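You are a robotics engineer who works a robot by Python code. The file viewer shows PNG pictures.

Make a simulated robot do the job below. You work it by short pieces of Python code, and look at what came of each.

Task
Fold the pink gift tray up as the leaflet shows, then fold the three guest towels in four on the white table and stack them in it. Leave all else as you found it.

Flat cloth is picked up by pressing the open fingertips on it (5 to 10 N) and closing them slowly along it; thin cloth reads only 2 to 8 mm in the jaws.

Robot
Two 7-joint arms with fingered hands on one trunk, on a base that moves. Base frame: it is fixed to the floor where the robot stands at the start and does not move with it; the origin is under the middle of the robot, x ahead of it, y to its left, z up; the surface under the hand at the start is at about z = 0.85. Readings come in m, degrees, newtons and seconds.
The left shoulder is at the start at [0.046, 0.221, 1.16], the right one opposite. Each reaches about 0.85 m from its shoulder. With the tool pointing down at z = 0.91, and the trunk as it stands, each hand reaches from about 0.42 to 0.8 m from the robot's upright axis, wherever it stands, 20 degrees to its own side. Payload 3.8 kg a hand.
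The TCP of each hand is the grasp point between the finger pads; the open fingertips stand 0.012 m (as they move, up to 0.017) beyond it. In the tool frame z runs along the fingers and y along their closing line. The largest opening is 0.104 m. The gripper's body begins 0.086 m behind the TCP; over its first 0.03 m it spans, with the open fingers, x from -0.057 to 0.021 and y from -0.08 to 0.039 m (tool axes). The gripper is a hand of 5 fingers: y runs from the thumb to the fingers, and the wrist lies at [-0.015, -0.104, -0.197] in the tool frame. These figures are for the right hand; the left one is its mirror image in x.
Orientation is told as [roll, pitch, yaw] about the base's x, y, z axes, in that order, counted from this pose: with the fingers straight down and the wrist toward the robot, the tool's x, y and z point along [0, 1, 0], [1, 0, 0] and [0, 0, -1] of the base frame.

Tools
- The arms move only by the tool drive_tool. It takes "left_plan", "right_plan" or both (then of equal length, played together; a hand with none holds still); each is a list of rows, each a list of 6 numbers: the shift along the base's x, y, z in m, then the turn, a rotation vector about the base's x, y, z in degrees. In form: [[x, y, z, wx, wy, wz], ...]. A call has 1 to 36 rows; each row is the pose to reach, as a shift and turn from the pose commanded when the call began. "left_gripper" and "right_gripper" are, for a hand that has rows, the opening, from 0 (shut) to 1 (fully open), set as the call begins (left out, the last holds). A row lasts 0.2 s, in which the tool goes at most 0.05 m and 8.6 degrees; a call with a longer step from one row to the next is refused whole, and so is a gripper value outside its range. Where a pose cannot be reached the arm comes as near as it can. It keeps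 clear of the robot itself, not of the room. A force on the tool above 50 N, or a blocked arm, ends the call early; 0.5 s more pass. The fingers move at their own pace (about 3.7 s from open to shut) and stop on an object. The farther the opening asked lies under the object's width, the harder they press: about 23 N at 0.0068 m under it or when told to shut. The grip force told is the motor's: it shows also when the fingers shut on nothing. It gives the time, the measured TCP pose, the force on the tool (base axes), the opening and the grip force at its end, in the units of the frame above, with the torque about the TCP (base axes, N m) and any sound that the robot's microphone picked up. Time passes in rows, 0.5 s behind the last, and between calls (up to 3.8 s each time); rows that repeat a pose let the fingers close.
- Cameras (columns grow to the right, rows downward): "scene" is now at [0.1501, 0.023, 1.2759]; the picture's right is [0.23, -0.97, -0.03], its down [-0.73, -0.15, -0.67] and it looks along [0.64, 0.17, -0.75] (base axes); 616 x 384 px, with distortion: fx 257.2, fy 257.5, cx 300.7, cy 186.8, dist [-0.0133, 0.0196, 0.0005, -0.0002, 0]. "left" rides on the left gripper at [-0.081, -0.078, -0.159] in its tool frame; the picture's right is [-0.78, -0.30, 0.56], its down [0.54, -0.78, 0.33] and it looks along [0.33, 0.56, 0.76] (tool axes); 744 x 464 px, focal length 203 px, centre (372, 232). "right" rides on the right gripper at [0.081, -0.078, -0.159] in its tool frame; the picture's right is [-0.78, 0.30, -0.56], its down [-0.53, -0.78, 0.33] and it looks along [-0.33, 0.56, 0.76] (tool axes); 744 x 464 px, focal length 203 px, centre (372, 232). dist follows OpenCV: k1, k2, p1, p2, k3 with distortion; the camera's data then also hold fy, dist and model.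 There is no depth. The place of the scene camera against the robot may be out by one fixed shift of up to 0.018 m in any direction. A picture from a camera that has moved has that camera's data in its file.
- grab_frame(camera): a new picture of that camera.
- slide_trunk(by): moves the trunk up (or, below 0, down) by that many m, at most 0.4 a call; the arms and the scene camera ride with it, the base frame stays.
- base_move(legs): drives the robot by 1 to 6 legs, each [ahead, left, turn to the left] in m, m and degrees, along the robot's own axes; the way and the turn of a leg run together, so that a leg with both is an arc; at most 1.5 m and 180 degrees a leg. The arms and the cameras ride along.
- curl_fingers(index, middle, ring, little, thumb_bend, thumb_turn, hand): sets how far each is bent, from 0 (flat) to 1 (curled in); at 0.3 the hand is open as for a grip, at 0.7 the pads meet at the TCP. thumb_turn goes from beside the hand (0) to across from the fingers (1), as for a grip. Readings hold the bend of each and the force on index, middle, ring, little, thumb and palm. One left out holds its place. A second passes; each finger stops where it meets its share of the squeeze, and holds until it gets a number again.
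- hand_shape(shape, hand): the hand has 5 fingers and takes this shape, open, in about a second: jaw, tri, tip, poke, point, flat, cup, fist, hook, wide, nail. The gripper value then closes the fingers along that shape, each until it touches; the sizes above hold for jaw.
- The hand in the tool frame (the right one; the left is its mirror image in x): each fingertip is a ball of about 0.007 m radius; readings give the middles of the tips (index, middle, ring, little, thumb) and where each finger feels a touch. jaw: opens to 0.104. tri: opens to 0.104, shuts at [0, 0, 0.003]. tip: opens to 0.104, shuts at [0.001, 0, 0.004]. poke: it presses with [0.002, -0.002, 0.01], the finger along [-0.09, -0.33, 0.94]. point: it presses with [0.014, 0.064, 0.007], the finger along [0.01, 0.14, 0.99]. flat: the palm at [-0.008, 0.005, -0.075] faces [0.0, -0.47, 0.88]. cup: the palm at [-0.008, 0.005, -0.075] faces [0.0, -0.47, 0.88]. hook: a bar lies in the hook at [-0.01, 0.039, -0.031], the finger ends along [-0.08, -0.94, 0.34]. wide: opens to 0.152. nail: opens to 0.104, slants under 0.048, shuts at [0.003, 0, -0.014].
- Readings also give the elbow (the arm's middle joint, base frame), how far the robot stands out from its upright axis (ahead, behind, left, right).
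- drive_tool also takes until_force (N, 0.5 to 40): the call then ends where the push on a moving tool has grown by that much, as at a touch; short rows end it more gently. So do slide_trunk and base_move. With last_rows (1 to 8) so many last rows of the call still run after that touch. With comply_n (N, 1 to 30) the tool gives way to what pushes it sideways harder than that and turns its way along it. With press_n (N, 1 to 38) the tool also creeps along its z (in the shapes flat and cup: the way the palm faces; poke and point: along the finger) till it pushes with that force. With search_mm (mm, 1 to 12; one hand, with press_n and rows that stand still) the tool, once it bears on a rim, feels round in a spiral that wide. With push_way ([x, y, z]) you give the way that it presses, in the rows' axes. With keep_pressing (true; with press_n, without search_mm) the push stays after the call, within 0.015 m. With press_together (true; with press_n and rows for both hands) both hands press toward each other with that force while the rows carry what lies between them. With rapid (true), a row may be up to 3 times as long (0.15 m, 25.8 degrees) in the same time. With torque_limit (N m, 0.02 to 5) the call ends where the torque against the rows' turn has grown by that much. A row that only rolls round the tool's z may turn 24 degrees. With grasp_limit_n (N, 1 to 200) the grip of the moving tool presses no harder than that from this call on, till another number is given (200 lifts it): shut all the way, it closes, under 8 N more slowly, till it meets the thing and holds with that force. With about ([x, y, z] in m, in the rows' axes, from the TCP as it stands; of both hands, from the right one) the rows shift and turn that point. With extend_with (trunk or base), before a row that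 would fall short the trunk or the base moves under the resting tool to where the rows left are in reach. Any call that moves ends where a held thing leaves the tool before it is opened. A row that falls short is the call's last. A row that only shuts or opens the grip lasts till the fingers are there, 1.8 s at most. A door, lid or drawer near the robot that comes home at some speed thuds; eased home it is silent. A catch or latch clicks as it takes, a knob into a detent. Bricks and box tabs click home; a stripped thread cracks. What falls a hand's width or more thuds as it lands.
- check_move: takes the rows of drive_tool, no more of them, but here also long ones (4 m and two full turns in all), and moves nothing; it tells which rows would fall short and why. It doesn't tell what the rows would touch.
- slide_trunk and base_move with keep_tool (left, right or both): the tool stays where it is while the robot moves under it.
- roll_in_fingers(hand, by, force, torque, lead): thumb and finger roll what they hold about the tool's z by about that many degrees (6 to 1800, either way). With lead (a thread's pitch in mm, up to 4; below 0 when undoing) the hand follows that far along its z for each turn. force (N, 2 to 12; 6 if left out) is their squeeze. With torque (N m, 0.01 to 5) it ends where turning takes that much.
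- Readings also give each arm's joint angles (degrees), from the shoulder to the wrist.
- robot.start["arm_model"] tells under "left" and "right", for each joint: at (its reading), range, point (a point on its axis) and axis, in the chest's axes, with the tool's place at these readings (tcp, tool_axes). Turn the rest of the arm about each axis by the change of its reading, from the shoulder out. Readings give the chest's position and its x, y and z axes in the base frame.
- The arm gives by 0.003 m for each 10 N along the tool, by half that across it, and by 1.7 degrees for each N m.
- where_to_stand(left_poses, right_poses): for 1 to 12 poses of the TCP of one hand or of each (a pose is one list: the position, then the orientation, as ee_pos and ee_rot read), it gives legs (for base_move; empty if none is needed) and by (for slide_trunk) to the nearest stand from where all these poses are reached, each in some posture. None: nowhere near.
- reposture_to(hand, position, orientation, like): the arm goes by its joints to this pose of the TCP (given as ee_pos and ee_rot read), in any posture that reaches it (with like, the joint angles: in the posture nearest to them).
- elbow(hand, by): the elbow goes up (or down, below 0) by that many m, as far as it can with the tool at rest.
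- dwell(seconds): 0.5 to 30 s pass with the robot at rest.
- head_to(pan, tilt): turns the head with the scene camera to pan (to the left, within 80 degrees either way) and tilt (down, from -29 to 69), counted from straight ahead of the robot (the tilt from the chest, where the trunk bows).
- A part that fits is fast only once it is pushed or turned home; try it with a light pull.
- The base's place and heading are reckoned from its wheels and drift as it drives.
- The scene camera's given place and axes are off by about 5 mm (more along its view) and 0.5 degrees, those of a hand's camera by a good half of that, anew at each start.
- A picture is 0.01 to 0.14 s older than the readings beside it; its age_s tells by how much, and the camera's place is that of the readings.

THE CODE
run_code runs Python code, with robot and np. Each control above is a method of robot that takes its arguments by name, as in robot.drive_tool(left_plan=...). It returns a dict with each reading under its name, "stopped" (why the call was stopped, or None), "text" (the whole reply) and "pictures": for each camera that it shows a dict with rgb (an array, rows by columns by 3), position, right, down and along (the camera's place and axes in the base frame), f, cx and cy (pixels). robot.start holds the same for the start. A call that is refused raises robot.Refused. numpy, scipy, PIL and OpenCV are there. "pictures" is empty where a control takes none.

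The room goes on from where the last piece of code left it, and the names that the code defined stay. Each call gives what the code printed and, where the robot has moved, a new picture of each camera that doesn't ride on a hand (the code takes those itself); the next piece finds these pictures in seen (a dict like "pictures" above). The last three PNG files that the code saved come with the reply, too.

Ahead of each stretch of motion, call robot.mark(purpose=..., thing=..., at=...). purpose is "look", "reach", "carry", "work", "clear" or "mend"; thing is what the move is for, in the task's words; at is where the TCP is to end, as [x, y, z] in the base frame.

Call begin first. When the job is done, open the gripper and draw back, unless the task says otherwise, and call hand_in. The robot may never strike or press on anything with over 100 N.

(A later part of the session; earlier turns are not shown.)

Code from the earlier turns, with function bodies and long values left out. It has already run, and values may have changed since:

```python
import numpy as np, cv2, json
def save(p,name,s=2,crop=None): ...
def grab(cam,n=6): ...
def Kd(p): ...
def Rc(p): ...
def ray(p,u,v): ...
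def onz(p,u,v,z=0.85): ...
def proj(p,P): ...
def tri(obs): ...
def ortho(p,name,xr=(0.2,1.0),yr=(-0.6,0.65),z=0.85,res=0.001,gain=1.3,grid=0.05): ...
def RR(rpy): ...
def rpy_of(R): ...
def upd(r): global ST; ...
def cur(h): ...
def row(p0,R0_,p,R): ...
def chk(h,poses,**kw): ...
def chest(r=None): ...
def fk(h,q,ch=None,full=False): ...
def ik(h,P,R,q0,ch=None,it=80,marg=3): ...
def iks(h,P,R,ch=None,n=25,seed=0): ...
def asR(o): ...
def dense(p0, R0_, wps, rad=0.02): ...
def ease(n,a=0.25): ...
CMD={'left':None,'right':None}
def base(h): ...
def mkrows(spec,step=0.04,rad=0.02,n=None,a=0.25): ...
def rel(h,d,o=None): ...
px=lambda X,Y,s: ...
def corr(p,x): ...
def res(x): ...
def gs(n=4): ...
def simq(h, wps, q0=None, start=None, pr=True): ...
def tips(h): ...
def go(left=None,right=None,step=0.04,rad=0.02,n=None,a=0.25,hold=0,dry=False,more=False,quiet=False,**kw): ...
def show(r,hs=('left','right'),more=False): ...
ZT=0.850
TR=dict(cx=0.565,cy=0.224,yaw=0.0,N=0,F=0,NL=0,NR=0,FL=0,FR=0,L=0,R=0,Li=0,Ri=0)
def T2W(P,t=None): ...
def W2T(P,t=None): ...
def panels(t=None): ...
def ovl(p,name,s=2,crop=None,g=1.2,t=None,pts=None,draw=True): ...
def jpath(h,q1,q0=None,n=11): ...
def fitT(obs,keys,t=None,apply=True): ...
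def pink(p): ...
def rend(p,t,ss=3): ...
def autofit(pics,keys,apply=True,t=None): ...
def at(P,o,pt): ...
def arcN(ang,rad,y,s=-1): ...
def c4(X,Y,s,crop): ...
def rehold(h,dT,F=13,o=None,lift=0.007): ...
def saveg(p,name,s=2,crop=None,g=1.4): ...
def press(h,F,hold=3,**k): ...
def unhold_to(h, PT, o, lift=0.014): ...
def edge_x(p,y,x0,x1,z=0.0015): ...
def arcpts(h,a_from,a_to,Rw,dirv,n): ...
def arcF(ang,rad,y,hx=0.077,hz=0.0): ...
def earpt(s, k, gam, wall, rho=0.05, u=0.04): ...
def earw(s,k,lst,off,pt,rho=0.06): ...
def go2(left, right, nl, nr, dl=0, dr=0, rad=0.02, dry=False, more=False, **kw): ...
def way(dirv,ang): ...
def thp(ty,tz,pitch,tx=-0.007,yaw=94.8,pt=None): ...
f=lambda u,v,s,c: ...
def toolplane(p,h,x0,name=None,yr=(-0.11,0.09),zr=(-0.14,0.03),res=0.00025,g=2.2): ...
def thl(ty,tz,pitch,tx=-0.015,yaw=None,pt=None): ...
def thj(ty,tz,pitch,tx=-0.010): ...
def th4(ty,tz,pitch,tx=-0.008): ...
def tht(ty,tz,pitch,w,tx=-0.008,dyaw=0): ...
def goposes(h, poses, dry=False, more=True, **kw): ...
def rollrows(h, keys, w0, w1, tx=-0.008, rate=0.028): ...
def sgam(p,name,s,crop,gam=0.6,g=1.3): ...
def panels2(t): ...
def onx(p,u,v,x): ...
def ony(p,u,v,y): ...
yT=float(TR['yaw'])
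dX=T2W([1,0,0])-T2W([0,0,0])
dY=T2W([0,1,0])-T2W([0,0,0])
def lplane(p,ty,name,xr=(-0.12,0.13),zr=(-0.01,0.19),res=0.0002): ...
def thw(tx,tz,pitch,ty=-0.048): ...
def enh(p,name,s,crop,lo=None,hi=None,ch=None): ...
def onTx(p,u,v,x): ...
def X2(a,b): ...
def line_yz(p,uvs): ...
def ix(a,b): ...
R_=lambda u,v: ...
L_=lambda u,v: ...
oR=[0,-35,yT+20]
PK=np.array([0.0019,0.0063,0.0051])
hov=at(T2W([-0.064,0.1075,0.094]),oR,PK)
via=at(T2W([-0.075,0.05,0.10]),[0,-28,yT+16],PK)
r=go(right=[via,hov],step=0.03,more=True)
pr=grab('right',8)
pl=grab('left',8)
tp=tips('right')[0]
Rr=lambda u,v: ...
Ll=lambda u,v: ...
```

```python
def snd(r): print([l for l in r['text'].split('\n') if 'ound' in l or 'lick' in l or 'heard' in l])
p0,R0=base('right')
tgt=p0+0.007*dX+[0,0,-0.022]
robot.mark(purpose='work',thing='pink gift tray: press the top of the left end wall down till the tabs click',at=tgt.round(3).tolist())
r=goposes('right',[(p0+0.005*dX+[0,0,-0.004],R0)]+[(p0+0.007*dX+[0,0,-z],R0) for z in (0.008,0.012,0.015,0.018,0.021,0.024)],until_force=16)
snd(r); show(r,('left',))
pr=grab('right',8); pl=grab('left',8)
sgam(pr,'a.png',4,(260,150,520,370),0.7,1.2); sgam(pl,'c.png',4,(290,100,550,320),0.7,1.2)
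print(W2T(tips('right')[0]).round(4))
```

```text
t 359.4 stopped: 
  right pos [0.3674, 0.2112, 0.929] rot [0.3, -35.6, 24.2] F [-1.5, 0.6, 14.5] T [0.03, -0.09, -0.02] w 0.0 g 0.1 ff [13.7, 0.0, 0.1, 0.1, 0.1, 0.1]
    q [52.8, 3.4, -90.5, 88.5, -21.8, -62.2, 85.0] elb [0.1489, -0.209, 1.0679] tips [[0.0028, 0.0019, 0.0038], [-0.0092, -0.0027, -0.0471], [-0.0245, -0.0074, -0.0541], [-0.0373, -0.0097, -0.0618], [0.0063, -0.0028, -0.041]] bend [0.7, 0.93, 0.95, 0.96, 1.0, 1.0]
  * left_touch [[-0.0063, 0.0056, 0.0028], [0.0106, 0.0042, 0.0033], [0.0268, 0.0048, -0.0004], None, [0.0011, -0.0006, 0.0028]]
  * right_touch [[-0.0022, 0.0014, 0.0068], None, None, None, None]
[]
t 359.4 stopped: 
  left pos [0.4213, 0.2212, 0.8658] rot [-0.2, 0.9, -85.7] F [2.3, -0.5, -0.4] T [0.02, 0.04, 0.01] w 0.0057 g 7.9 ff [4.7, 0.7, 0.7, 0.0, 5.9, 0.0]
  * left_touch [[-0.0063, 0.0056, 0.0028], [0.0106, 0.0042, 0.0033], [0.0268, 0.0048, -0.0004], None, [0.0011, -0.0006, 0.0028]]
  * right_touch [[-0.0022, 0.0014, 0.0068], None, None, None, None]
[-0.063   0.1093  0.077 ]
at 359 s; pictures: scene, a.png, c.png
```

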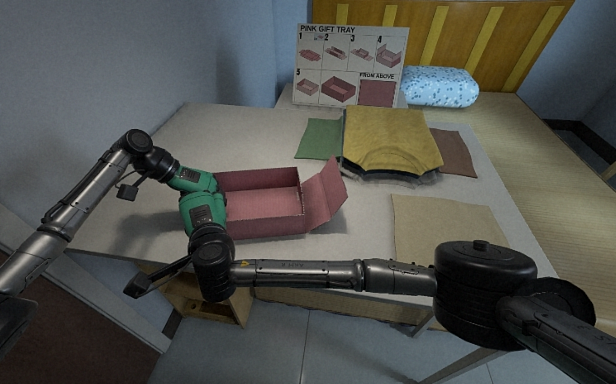

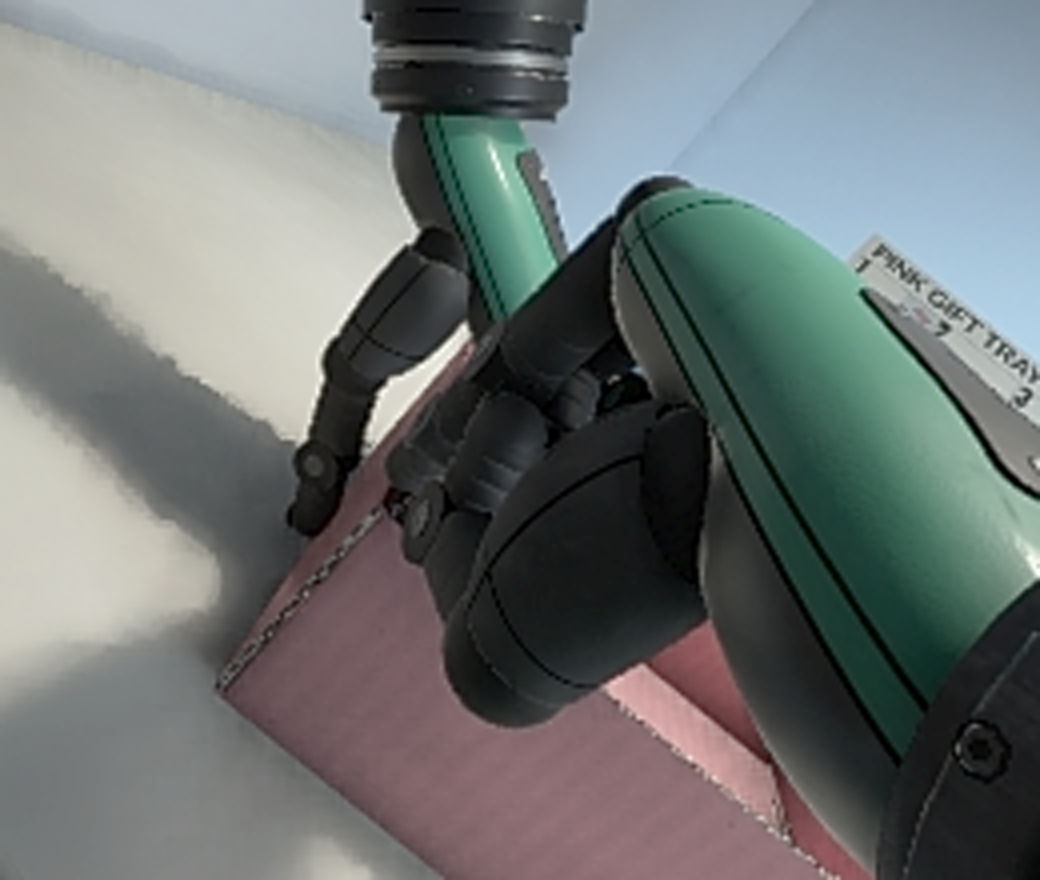

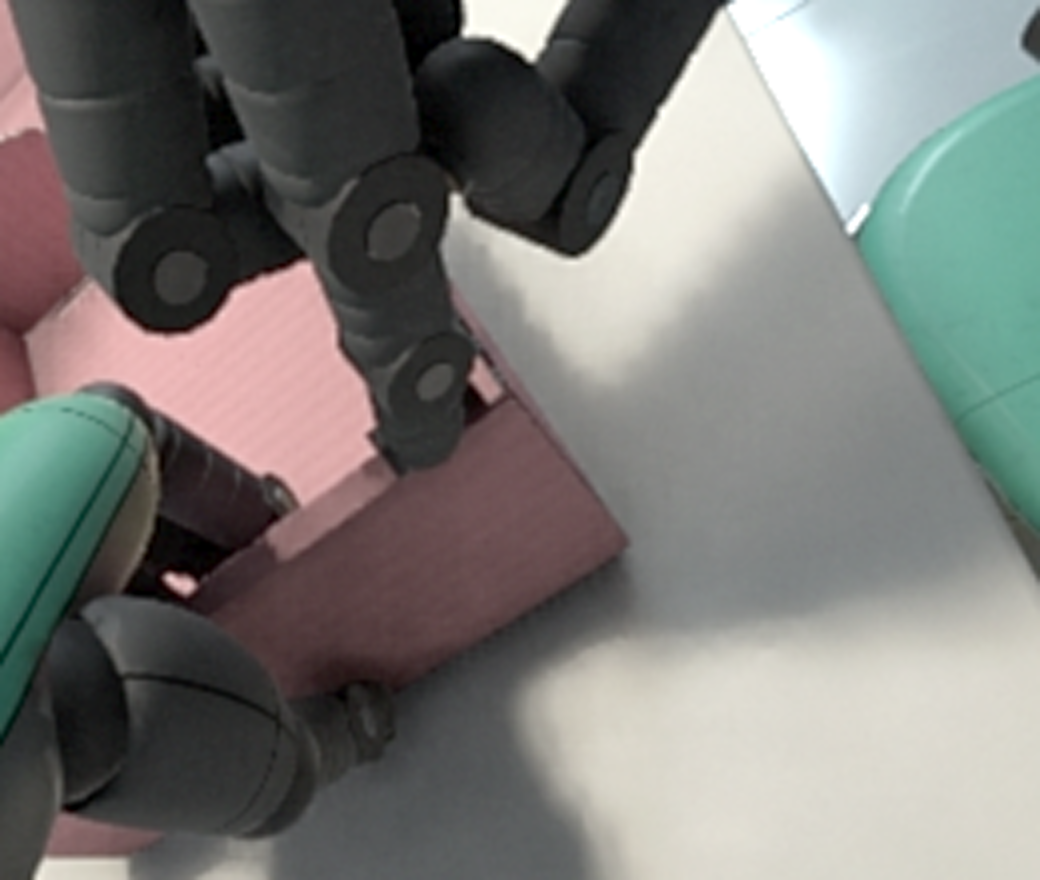

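```python
CMD['right']=None
pm,Rm=cur('right')
pc=p0+0.007*dX   # commanded column of the last press
CMD['right']=(pc+[0,0,-0.024],R0)
poses=[(pc+[0,0,-0.016],R0),(pc-0.002*dY+[0,0,-0.010],R0),(pc-0.0045*dY+[0,0,-0.009],R0)]+[(pc-0.005*dY+[0,0,-z],R0) for z in (0.012,0.016,0.020,0.024,0.027,0.029,0.029)]
r=goposes('right',poses)
snd(r); show(r,('left',))
pr=grab('right',8); pl=grab('left',8)
sgam(pr,'a.png',4,(260,150,520,370),0.7,1.2); sgam(pl,'c.png',4,(290,100,550,320),0.7,1.2)
print(W2T(tips('right')[0]).round(4))
```

```text
t 361.9 stopped: 
  right pos [0.3681, 0.2051, 0.9261] rot [0.4, -35.9, 24.1] F [-2.2, -1.9, 17.5] T [0.14, -0.14, -0.02] w 0.0 g 0.0 ff [17.7, 0.0, 0.1, 0.0, 0.1, 0.0]
    q [52.7, 4.5, -90.8, 89.1, -22.6, -61.9, 85.8] elb [0.1491, -0.2149, 1.0658] tips [[0.0026, 0.0002, 0.0031], [-0.0092, -0.0027, -0.0471], [-0.0245, -0.0074, -0.0541], [-0.0373, -0.0097, -0.0618], [0.0063, -0.0028, -0.041]] bend [0.7, 0.93, 0.95, 0.96, 1.0, 1.0]
  * left_touch [[-0.0064, 0.0054, 0.0032], [0.0113, 0.0049, 0.0034], [0.0279, 0.004, -0.0002], None, [0.0016, -0.0007, 0.0032]]
  * right_touch [[0.0046, 0.0049, 0.0101], None, None, None, None]
  * heard click, click
['heard: click, click']
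t 361.9 stopped: 
  left pos [0.4211, 0.2215, 0.8658] rot [-0.1, 1.0, -85.7] F [1.7, 1.5, -0.4] T [0.05, 0.01, 0.02] w 0.0052 g 8.2 ff [3.7, 0.5, 0.5, 0.0, 6.6, 0.0]
  * left_touch [[-0.0064, 0.0054, 0.0032], [0.0113, 0.0049, 0.0034], [0.0279, 0.004, -0.0002], None, [0.0016, -0.0007, 0.0032]]
  * right_touch [[0.0046, 0.0049, 0.0101], None, None, None, None]
  * heard click, click
[-0.0644  0.1024  0.0737]
at 362 s; pictures: scene, a.png, c.png
```

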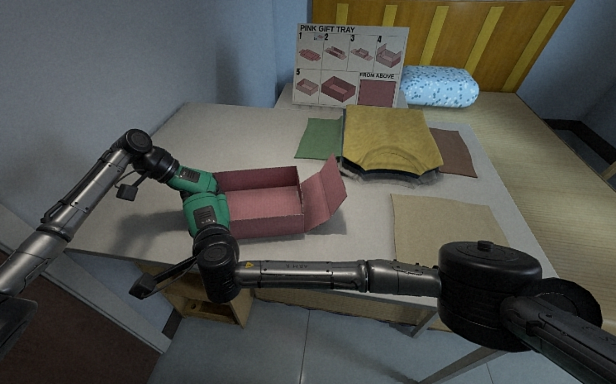

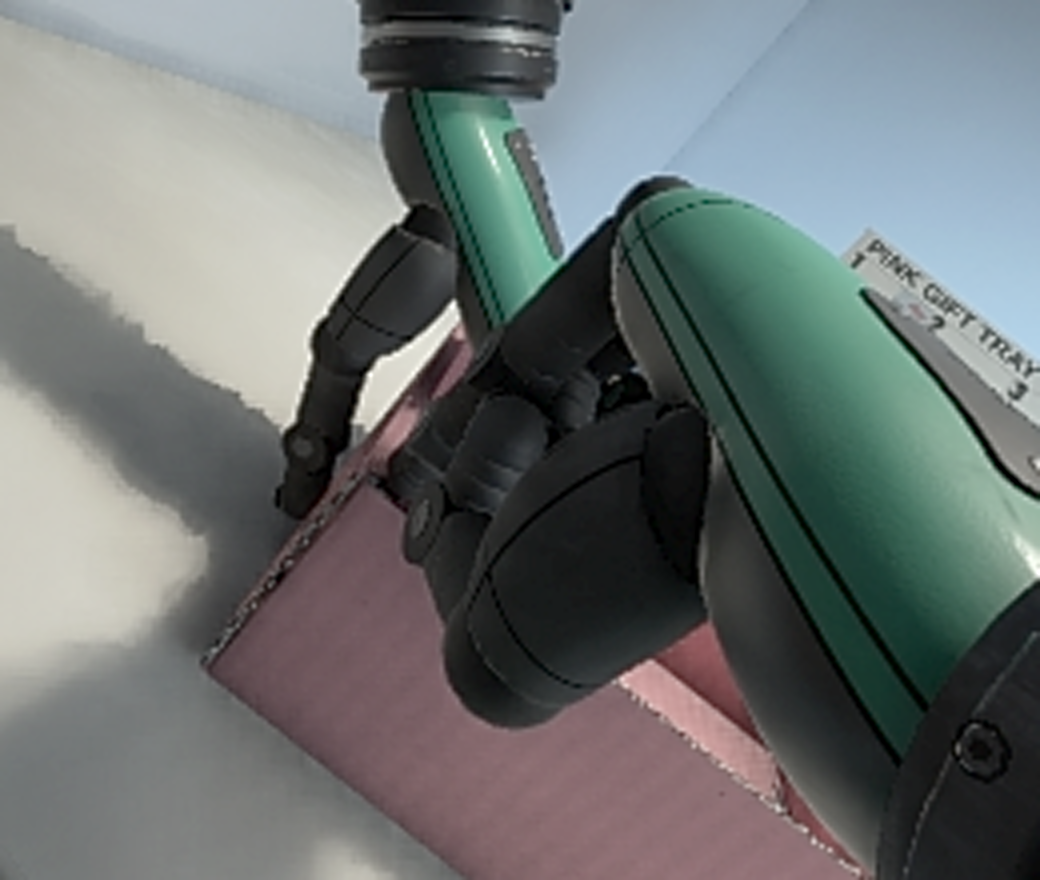

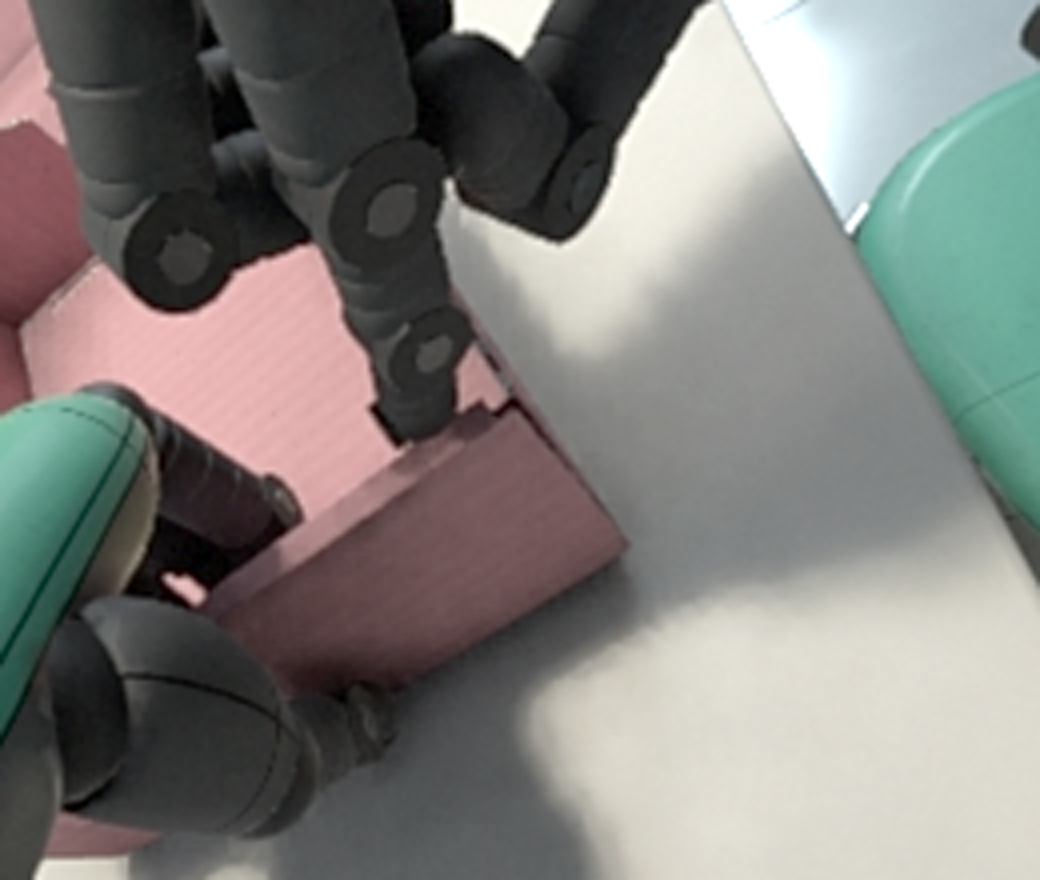

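```python
ps=gs(10)
TR.update(L=90,Li=180,NL=90,FL=90,N=89,F=88)
ovl(ps,'b.png',7,(220,140,370,255),g=1.6)
sgam(ps,'b0.png',7,(220,140,370,255),0.7,1.3)
```

```text
at 362 s; pictures: b.png, b0.png
```

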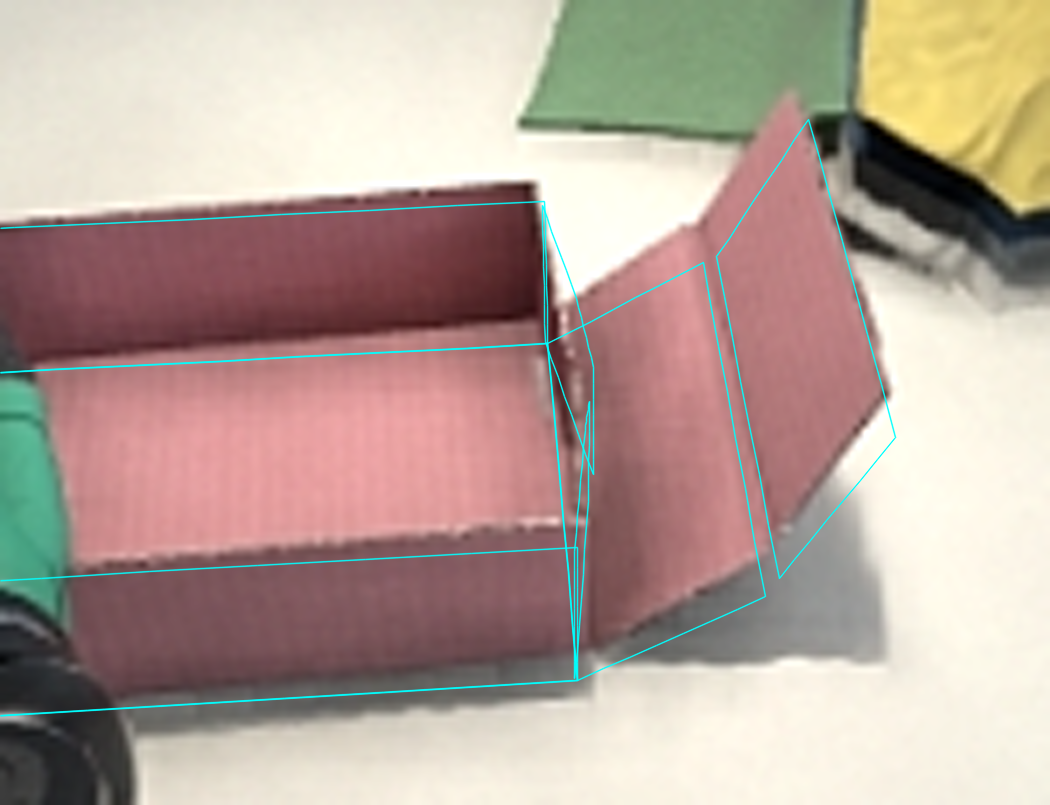

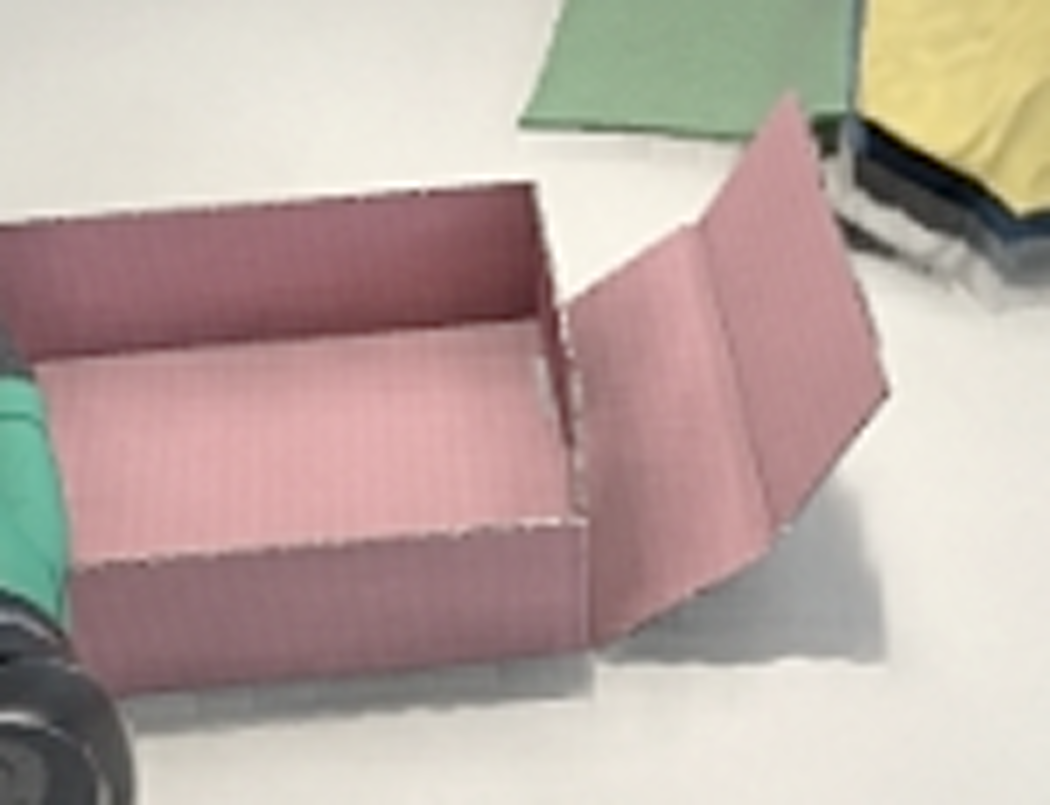

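```python
c7=lambda u,v:(220+u/7-.5,140+v/7-.5)
obs=[(ps,c7(592,648),'N',3),(ps,c7(587,520),'N',2),(ps,c7(533,183),'F',2),(ps,c7(538,317),'F',3),
     (ps,c7(768,550),'R',2),(ps,c7(692,224),'R',1),(ps,c7(790,90),'Ri',1),(ps,c7(888,395),'Ri',2),
     (pl,Ll(627,547),'N',0)]
fitT(obs,['cx','cy','yaw','N','F','R','Ri'])
def setT():
    global yT,dX,dY
    yT=float(TR['yaw']); a=np.radians(yT); dX=np.array([np.cos(a),np.sin(a),0]); dY=np.array([-np.sin(a),np.cos(a),0])
setT()
ovl(ps,'b.png',7,(220,140,370,255),g=1.6)
print(W2T(tips('left')).round(4))
print(robot.start['arm_model']['right'].keys() if isinstance(robot.start['arm_model']['right'],dict) else robot.start['arm_model']['right'])
```

```text
{'cx': np.float64(0.4465), 'cy': np.float64(0.1127), 'yaw': np.float64(7.1975), 'N': np.float64(88.0633), 'F': np.float64(88.398), 'R': np.float64(35.1056), 'Ri': np.float64(28.9035)} res [-1.2  0.5 -0.4  0.1 -0.6  0.1 -0.7  1.1 -0.8  1.  -1.5  1.5 -0.6 -0.1
  0.6 -0.1 -1.7 -1.3]
[[-0.0184  0.1018  0.0129]
 [-0.0006  0.1     0.0125]
 [ 0.0154  0.099   0.0156]
 [ 0.0305  0.0965  0.0285]
 [-0.0106  0.1185  0.0128]]
dict_keys(['at', 'range', 'point', 'axis', 'slides', 'tcp', 'tool_axes'])
at 362 s; pictures: b.png
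```

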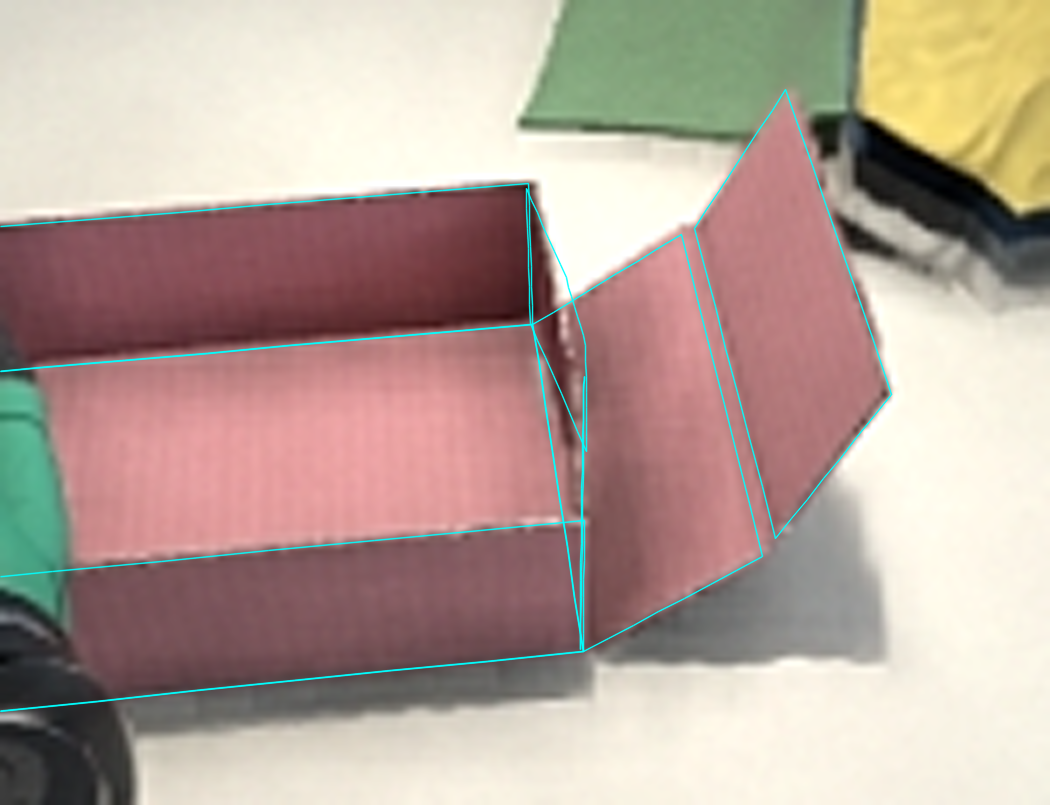

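```python
fitT(obs[:-1],['cx','cy','yaw','N','F','R','Ri']); setT()
a_=onz(ps,*c7(112,694),ZT); b_=onz(ps,*c7(592,648),ZT); print('yaw by near edge',np.degrees(np.arctan2(-(a_-b_)[0],(a_-b_)[1])))
a_=onz(ps,*c7(35,362),ZT); b_=onz(ps,*c7(538,317),ZT); print('yaw by far edge',np.degrees(np.arctan2(-(a_-b_)[0],(a_-b_)[1])))
print(robot.start['arm_model']['right']['range'])
def flap_pt(a,b,r,off=0.0085):
    a_=np.radians(a); c=np.radians(a+b); d=lambda x:np.array([np.cos(x),np.sin(x)])   # (outward, up)
    return np.array([0.1145,0.001])+0.0725*d(a_)+0.006*d(a_+np.radians(b)/2)+r*d(c)+off*np.array([np.sin(c),-np.cos(c)])
W=0.045; TX=-0.014
def fpose(P,pitch,w=W,tx=TX): return at(T2W([tx,-P[0],P[1]]),[0,pitch,yT+90],[0,(w/2+0.0078),0.004])
def thumb_of(pose,w=W): return W2T(pose[0]+pose[1]@np.array([0,-(w/2+0.0078),0.003]))
for a,b in ((35,29),(45,40),(60,45),(75,48),(90,52)):
    P=flap_pt(a,b,0.044); q=fpose(P,-50); print(a,b,P.round(4),'thumb',thumb_of(q).round(4),'wrist',(q[0]+q[1]@[-0.015,-0.104,-0.197]).round(3),'cam',(q[0]+q[1]@[0.081,-0.078,-0.159]).round(3))
pre=fpose(flap_pt(35,29,0.044)+[0.055,0.025],-50)
p1=at(T2W([-0.07,0.085,0.12]),oR,PK)
p2=(T2W([-0.05,-0.12,0.175]),[0,-42,yT+60])
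simq('right',[p1,p2,pre]+[fpose(flap_pt(a,b,0.044),-50) for a,b in ((35,29),(60,45),(90,52))]+[rollrows('right',[(0,.123,.066,-50),(1,.122,.066,6)],W,W,TX)[-1],rollrows('right',[(0,.123,.066,-50),(1,.120,.016,1)],.01,.01,TX)[-1]])
```

```text
{'cx': np.float64(0.4502), 'cy': np.float64(0.111), 'yaw': np.float64(6.6585), 'N': np.float64(86.2504), 'F': np.float64(90.0882), 'R': np.float64(34.354), 'Ri': np.float64(31.297)} res [-0.8 -0.4  0.2 -0.   0.5 -0.1  0.2  0.4 -0.1  0.5 -0.4  1.2 -0.1 -0.6
  0.4 -0.7]
yaw by near edge 6.73575388329961
yaw by far edge 7.361591949496127
[[-66.0, 170.0], [-23.0, 147.0], [-147.0, 147.0], [2.0, 144.0], [-164.0, 164.0], [-115.0, 115.0], [-172.0, 172.0]]
35 29 [0.2047 0.083 ] thumb [-0.014  -0.2444  0.0372] wrist [ 0.503 -0.331  0.959] cam [ 0.402 -0.297  0.955]
45 40 [0.1806 0.1008] thumb [-0.014  -0.2203  0.055 ] wrist [ 0.5   -0.307  0.977] cam [ 0.399 -0.273  0.973]
60 45 [0.1484 0.1144] thumb [-0.014  -0.1881  0.0687] wrist [ 0.496 -0.275  0.991] cam [ 0.396 -0.241  0.986]
75 48 [0.1155 0.1185] thumb [-0.014  -0.1552  0.0727] wrist [ 0.492 -0.242  0.995] cam [ 0.392 -0.208  0.99 ]
90 52 [0.0824 0.1127] thumb [-0.014  -0.1221  0.0669] wrist [ 0.489 -0.209  0.989] cam [ 0.388 -0.175  0.984]
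[0.364 0.182 0.971] [  0. -35.  24.] q [ 56.  10. -88.  99. -16. -66.  80.] elb [ 0.16 -0.24  1.08] err 0.0
[ 0.414 -0.014  1.025] [  0. -42.  67.] q [ 75.  52. -93.  99.  -4.  18.  77.] elb [ 0.12 -0.43  1.19] err 0.0
[ 0.469 -0.171  0.937] [  0. -50.  97.] q [ 68.  17. -91.   5.  -5. 105.  63.] elb [ 0.18 -0.28  1.13] err 0.039
[ 0.463 -0.116  0.912] [  0. -50.  97.] q [ 66.  12. -90.   5.  -5. 100.  62.] elb [ 0.18 -0.26  1.12] err 0.039
[ 0.456 -0.06   0.944] [  0. -50.  97.] q [ 68.   8. -90.   5.  -5.  97.  65.] elb [ 0.19 -0.23  1.13] err 0.034
[0.449 0.005 0.942] [  0. -50.  97.] q [ 67.   5. -90.  11.  -6.  88.  65.] elb [ 0.19 -0.22  1.13] err 0.011
[0.447 0.018 0.916] [ 0.  6. 97.] q [  81.  -14. -122.    5.  -30.   76.   93.] elb [ 0.19 -0.13  1.18] err 0.028
[0.449 0.003 0.869] [-0.  1. 97.] q [  75.  -10. -119.    5.  -27.   73.   86.] elb [ 0.19 -0.15  1.16] err 0.027
at 362 s; pictures: none, as the robot has not moved
```

```python
rp=[pre]+[fpose(flap_pt(a,b,0.044),-50) for a,b in ((35,29),(60,45),(90,52))]+[rollrows('right',[(0,.123,.066,-50),(1,.122,.066,6)],W,W,TX)[-1],rollrows('right',[(0,.123,.066,-50),(1,.120,.016,1)],.01,.01,TX)[-1]]
def sh(w,d): return (np.array(w[0])-np.array(d),w[1])
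for d in ([0.08,0,0],[0.10,-0.03,0]):
    print(d)
    q0=[45,25,-35,70,60,-40,-70]
    q,e=ik('right',sh(pre,d)[0],pre[1],np.array(q0,float)); print(q.round(),e)
    simq('right',[sh(w,d) for w in rp[1:]],q0=q,start=sh(pre,d))
    simq('left',[sh(cur('left'),d)])
```

```text
[0.08, 0, 0]
[  43.   27.  -24.   44.  121. -100. -102.] 4.675315334040544e-05
[ 0.383 -0.116  0.912] [  0. -50.  97.] q [  39.   23.  -26.   48.  120.  -94. -102.] elb [ 0.11 -0.32  1.05] err 0.0
[ 0.376 -0.06   0.944] [  0. -50.  97.] q [ 35.  22. -27.  62. 119. -86. -94.] elb [ 0.09 -0.32  1.04] err 0.0
[0.369 0.005 0.942] [  0. -50.  97.] q [ 34.  17. -30.  65. 116. -79. -92.] elb [ 0.09 -0.29  1.03] err 0.0
[0.367 0.018 0.916] [ 0.  6. 97.] q [ 54.  19. -58.  80.  74. -78. -49.] elb [ 0.16 -0.29  1.09] err 0.0
[0.369 0.003 0.869] [-0.  1. 97.] q [ 49.  21. -56.  77.  77. -72. -58.] elb [ 0.14 -0.3   1.07] err 0.0
[0.341 0.222 0.866] [ -0.   1. -86.] q [ 21.  38. -18.  91.  75. -85. -69.] elb [0.03 0.39 1.04] err 0.0
[0.1, -0.03, 0]
[ 35.  29. -24.  57. 123. -94. -97.] 0.00018491073879113609
[ 0.363 -0.086  0.912] [  0. -50.  97.] q [ 33.  24. -26.  59. 120. -89. -99.] elb [ 0.08 -0.33  1.03] err 0.0
[ 0.356 -0.03   0.944] [  0. -50.  97.] q [ 31.  22. -28.  70. 118. -81. -91.] elb [ 0.08 -0.32  1.03] err 0.0
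[0.349 0.035 0.942] [  0. -50.  97.] q [ 31.  17. -31.  71. 115. -74. -90.] elb [ 0.08 -0.29  1.02] err 0.0
[0.347 0.048 0.916] [ 0.  6. 97.] q [ 54.  16. -60.  83.  72. -77. -44.] elb [ 0.16 -0.28  1.09] err 0.0
[0.349 0.033 0.869] [-0.  1. 97.] q [ 48.  19. -59.  80.  75. -70. -53.] elb [ 0.14 -0.29  1.07] err 0.0
[0.321 0.252 0.866] [ -0.   1. -86.] q [ 16.  42. -14.  94.  78. -86. -71.] elb [0.01 0.41 1.05] err 0.0
at 362 s; pictures: none, as the robot has not moved
```

```python
CMD['right']=None
p,R=cur('right')
w1=(p+[-0.005,-0.005,0.035],R)
w2=(T2W([-0.10,0.0,0.15]),[0,-18,yT+35])
w3=(T2W([-0.11,-0.17,0.175]),[0,-8,yT+75])
simq('right',[w1,w2,w3])
robot.mark(purpose='reach',thing='pink gift tray: right end flap',at=fpose(flap_pt(35,29,0.044),-50)[0].round(3).tolist())
r=go(right=[w1,w2,w3],step=0.04,more=True); snd(r)
r=upd(robot.hand_shape(shape='jaw',hand='right')); snd(r)
pl=grab('left',8); sgam(pl,'c.png',3,(250,40,600,320),0.7,1.2)
ps=gs(6); sgam(ps,'b0.png',6,(180,140,370,255),0.7,1.3)
```

```text
[0.363 0.2   0.961] [  0. -36.  24.] q [ 55.   6. -89.  95. -19. -65.  82.] elb [ 0.16 -0.22  1.08] err 0.0
[0.351 0.099 1.   ] [ -0. -18.  42.] q [ 70.  30. -85. 113.  27. -53.  55.] elb [ 0.17 -0.34  1.16] err 0.0
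[ 0.361 -0.071  1.025] [ 0. -8. 82.] q [ 84.  52. -87. 102. 113. -51. -43.] elb [ 0.12 -0.43  1.22] err 0.0
t 365.0 stopped: 
  right pos [0.3622, -0.0719, 1.0143] rot [-0.4, -7.4, 82.0] F [-0.1, 0.2, -0.1] T [-0.02, -0.02, -0.01] w 0.0 g 0.0 ff [0.0, 0.0, 0.1, 0.0, 0.0, 0.0]
    q [82.7, 51.8, -87.4, 101.7, 111.6, -50.1, -43.7] elb [0.1239, -0.433, 1.222] tips [[0.0036, -0.0026, 0.0017], [-0.0092, -0.0027, -0.0471], [-0.0245, -0.0074, -0.0541], [-0.0373, -0.0097, -0.0618], [0.0053, -0.0045, -0.0417]] bend [0.71, 0.93, 0.95, 0.96, 1.0, 1.0]
  * left_touch [[-0.0064, 0.0063, 0.0038], [0.0115, 0.0044, 0.0041], [0.0282, 0.0049, 0.0009], None, [-0.0001, -0.0014, 0.0036]]
[]
[]
at 366 s; pictures: scene, c.png, b0.png
```

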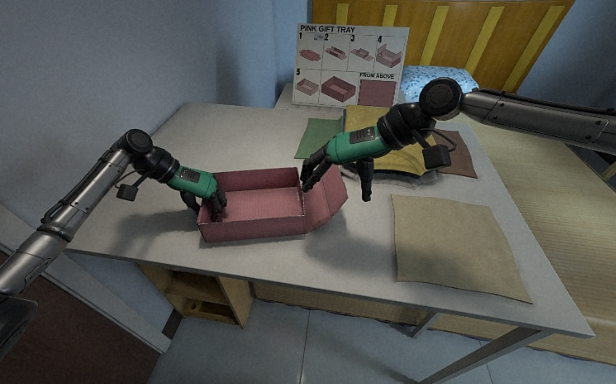

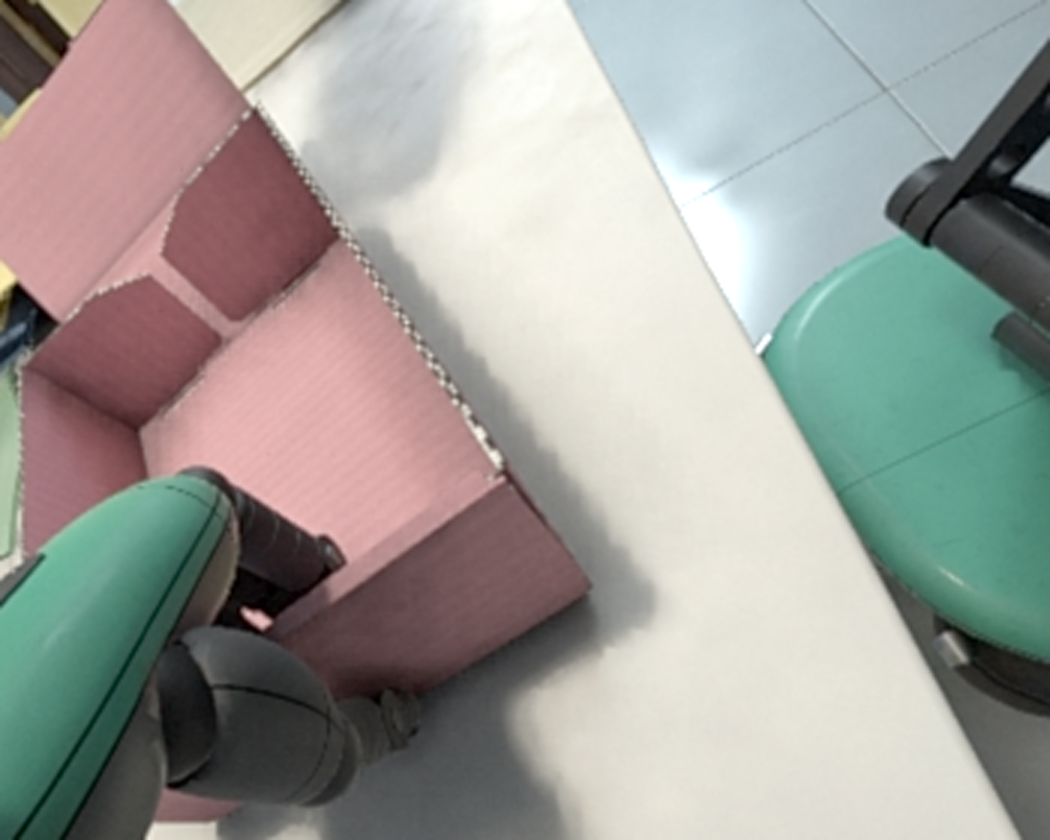

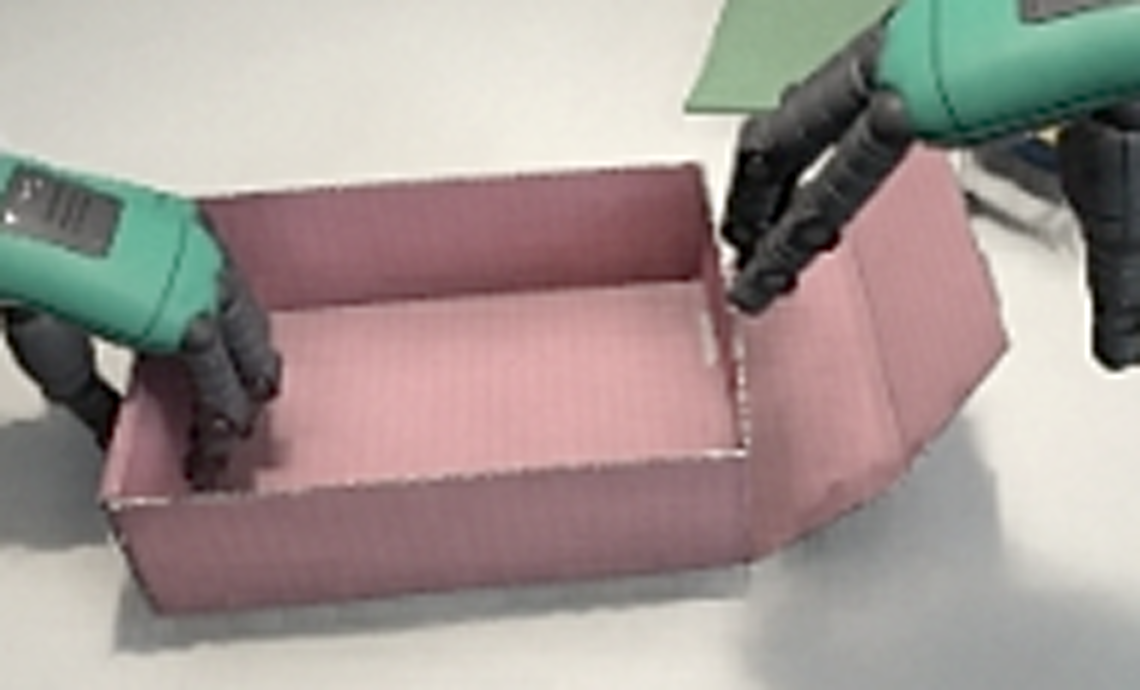

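```python
r=upd(robot.base_move(legs=[[0.08,0,0]],keep_tool='left')); show(r,more=True); snd(r); print(r['robot x, y, heading'],r['chest position'])
CMD['left']=None; CMD['right']=None
ps=gs(8); ovl(ps,'b.png',5,(150,140,390,300),g=1.6)
pr=grab('right',6); ovl(pr,'a.png',2,(100,50,620,464),g=1.3)
```

```text
t 368.3 stopped: 
  left pos [0.4184, 0.2217, 0.8663] rot [-0.1, 1.0, -85.5] F [0.8, -0.4, 0.1] T [0.04, 0.07, -0.03] w 0.0052 g 8.0 ff [5.0, 0.9, 0.6, 0.0, 6.4, 0.0]
    q [21.3, 37.7, -18.2, 91.4, 74.9, -85.3, -69.0] elb [0.105, 0.392, 1.0411] tips [[-0.0063, 0.0112, 0.0026], [0.0115, 0.0122, 0.0028], [0.0275, 0.0108, 0.0], [0.0427, 0.0123, -0.013], [-0.0003, -0.0059, 0.0025]] bend [0.68, 0.67, 0.68, 0.68, 0.7, 1.0]
  right pos [0.4389, -0.0713, 1.0145] rot [-0.4, -7.4, 82.0] F [-0.2, 0.0, -0.2] T [0.02, -0.02, -0.01] w 0.0985 g 0.0 ff [0.1, 0.0, 0.0, 0.0, 0.1, 0.0]
    q [82.7, 51.7, -87.4, 101.7, 111.5, -50.1, -43.5] elb [0.2019, -0.4319, 1.2221] tips [[0.0059, 0.0579, 0.0029], [-0.0116, 0.0587, 0.0043], [-0.0278, 0.059, 0.0003], [-0.0431, 0.0578, -0.0187], [-0.0004, -0.0588, 0.0018]] bend [0.3, 0.3, 0.3, 0.3, 0.33, 0.97]
  * left_touch [[-0.0059, 0.0062, 0.003], [0.0108, 0.005, 0.002], [0.0266, 0.0048, 0.0], None, [0.0002, -0.0006, 0.0027]]
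[]
[-0.0202, -0.0001, -0.3] [-0.0388, 0.0002, 1.2575]
at 368 s; pictures: scene, b.png, a.png
```

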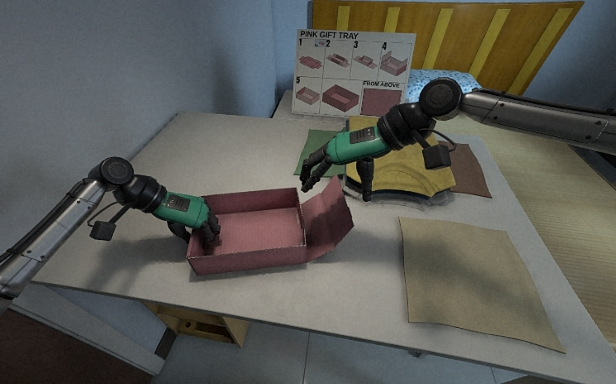

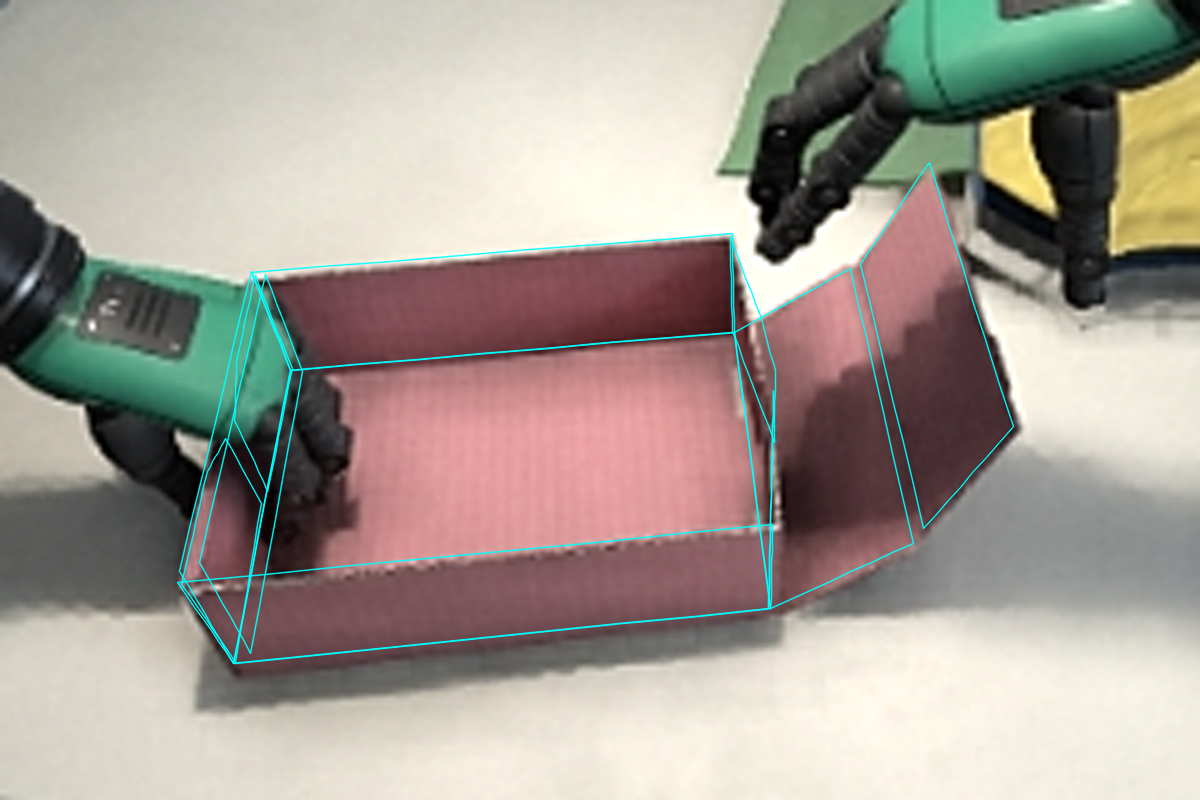

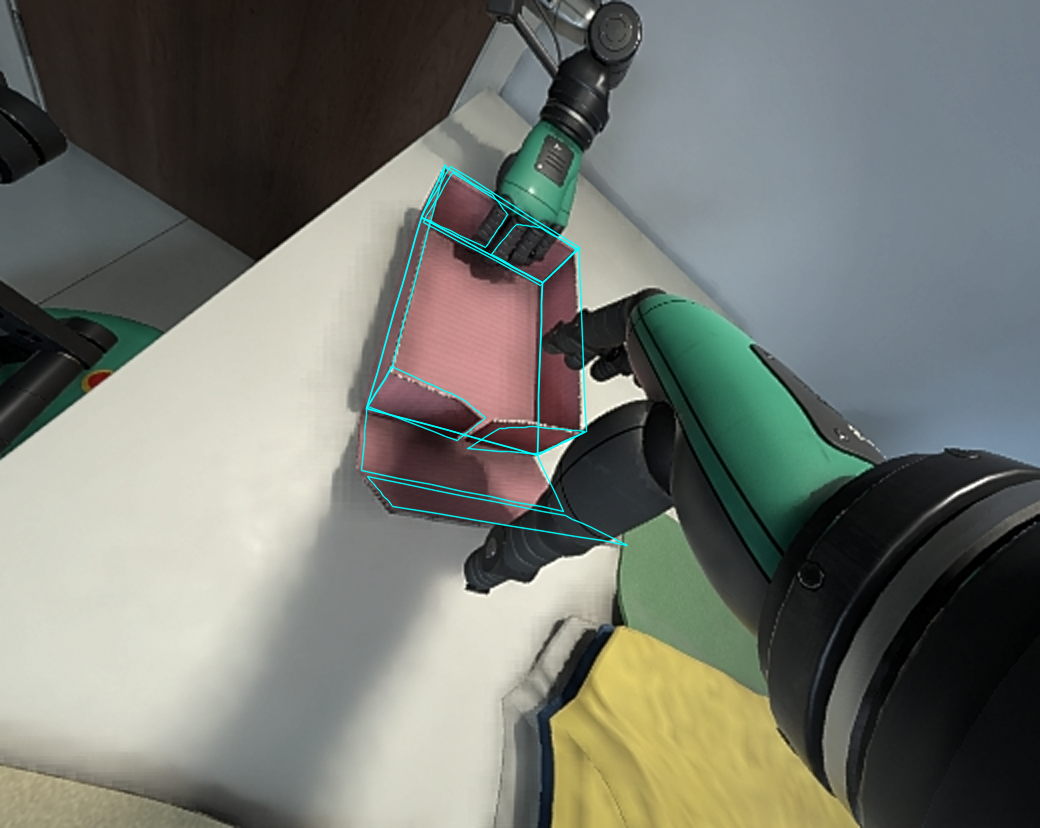

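```python
c5=lambda u,v:(150+u/5-.5,140+v/5-.5)
obs=[(ps,c5(238,673),'N',0),(ps,c5(182,591),'N',1),(ps,c5(779,612),'N',3),(ps,c5(779,527),'N',2),(ps,c5(733,237),'F',2),(ps,c5(735,336),'F',3),(ps,c5(930,165),'Ri',1),(ps,c5(1019,429),'Ri',2)]
fitT(obs,['cx','cy','yaw','N','F','R','Ri']); setT()
c2=lambda u,v:(100+u/2-.5,50+v/2-.5)
obsr=[(pr,c2(444,166),'N',1),(pr,c2(390,371),'N',2),(pr,c2(365,410),'N',3),(pr,c2(579,249),'F',1),(pr,c2(585,432),'F',2),(pr,c2(358,471),'R',2),(pr,c2(387,511),'Ri',2)]
tr_=fitT(obsr,['cx','cy','yaw','R','Ri'],apply=False)
TR['NR']=86;TR['FR']=86
pre=fpose(flap_pt(35,29,0.044)+[0.014,0.0],-50)
v1=(T2W([TX,-0.265,0.175]),[0,-30,yT+88])
v2=fpose(flap_pt(35,29,0.044)+[0.04,0.025],-46)
simq('right',[v1,v2,pre]+[fpose(flap_pt(a,b,0.044),-50) for a,b in ((35,29),(60,45),(90,52))]+[rollrows('right',[(0,.123,.066,-50),(1,.122,.066,6)],W,W,TX)[-1],rollrows('right',[(0,.123,.066,-50),(1,.120,.016,1)],.01,.01,TX)[-1]])
go(right=[v1,v2,pre],dry=True,n=14)
```

```text
{'cx': np.float64(0.4469), 'cy': np.float64(0.1091), 'yaw': np.float64(7.3727), 'N': np.float64(87.0155), 'F': np.float64(90.2778), 'R': np.float64(33.1789), 'Ri': np.float64(33.4662)} res [-0.   0.1  0.1  0.1 -0.4  0.   0.1 -0.1  0.1 -0.   0.1 -0.2  0.  -0.
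  0.   0. ]
{'cx': np.float64(0.4489), 'cy': np.float64(0.1084), 'yaw': np.float64(6.5542), 'R': np.float64(35.8434), 'Ri': np.float64(28.4183)} res [ 0.4 -0.4  0.1 -0.9 -0.7  0.  -0.5 -0.3 -0.2  1.1  0.4  0.3  0.3  0.1]
[ 0.467 -0.156  1.025] [  0. -30.  95.] q [ 69.  53. -73.  76. 144. -73. -89.] elb [ 0.19 -0.44  1.18] err 0.0
[ 0.468 -0.159  0.939] [  0. -46.  97.] q [  57.   39.  -70.   49.  156.  -87. -110.] elb [ 0.2  -0.39  1.12] err 0.0
[ 0.464 -0.132  0.912] [  0. -50.  97.] q [  55.   33.  -70.   42.  157.  -89. -114.] elb [ 0.21 -0.36  1.1 ] err 0.0
[ 0.462 -0.118  0.912] [  0. -50.  97.] q [  54.   33.  -70.   45.  157.  -86. -114.] elb [ 0.21 -0.36  1.1 ] err 0.0
[ 0.455 -0.062  0.944] [  0. -50.  97.] q [  54.   36.  -70.   60.  157.  -75. -108.] elb [ 0.2  -0.37  1.11] err 0.0
[0.446 0.003 0.942] [  0. -50.  97.] q [  54.   32.  -71.   64.  156.  -66. -107.] elb [ 0.21 -0.35  1.1 ] err 0.0
[0.445 0.016 0.916] [-0.  6. 97.] q [  88.   23. -106.   80.  115.  -50.  -53.] elb [ 0.28 -0.31  1.23] err 0.0
[0.447 0.001 0.869] [ 0.  1. 97.] q [  80.   26. -104.   76.  118.  -47.  -63.] elb [ 0.27 -0.32  1.19] err 0.0
14 rows; every row is in reach
right fingertips at the last pose, as now bent (base frame): [[0.454, -0.093, 0.955], [0.47, -0.09, 0.955], [0.487, -0.091, 0.957], [0.504, -0.104, 0.968], [0.469, -0.168, 0.866]]
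at 368 s; pictures: scene
```

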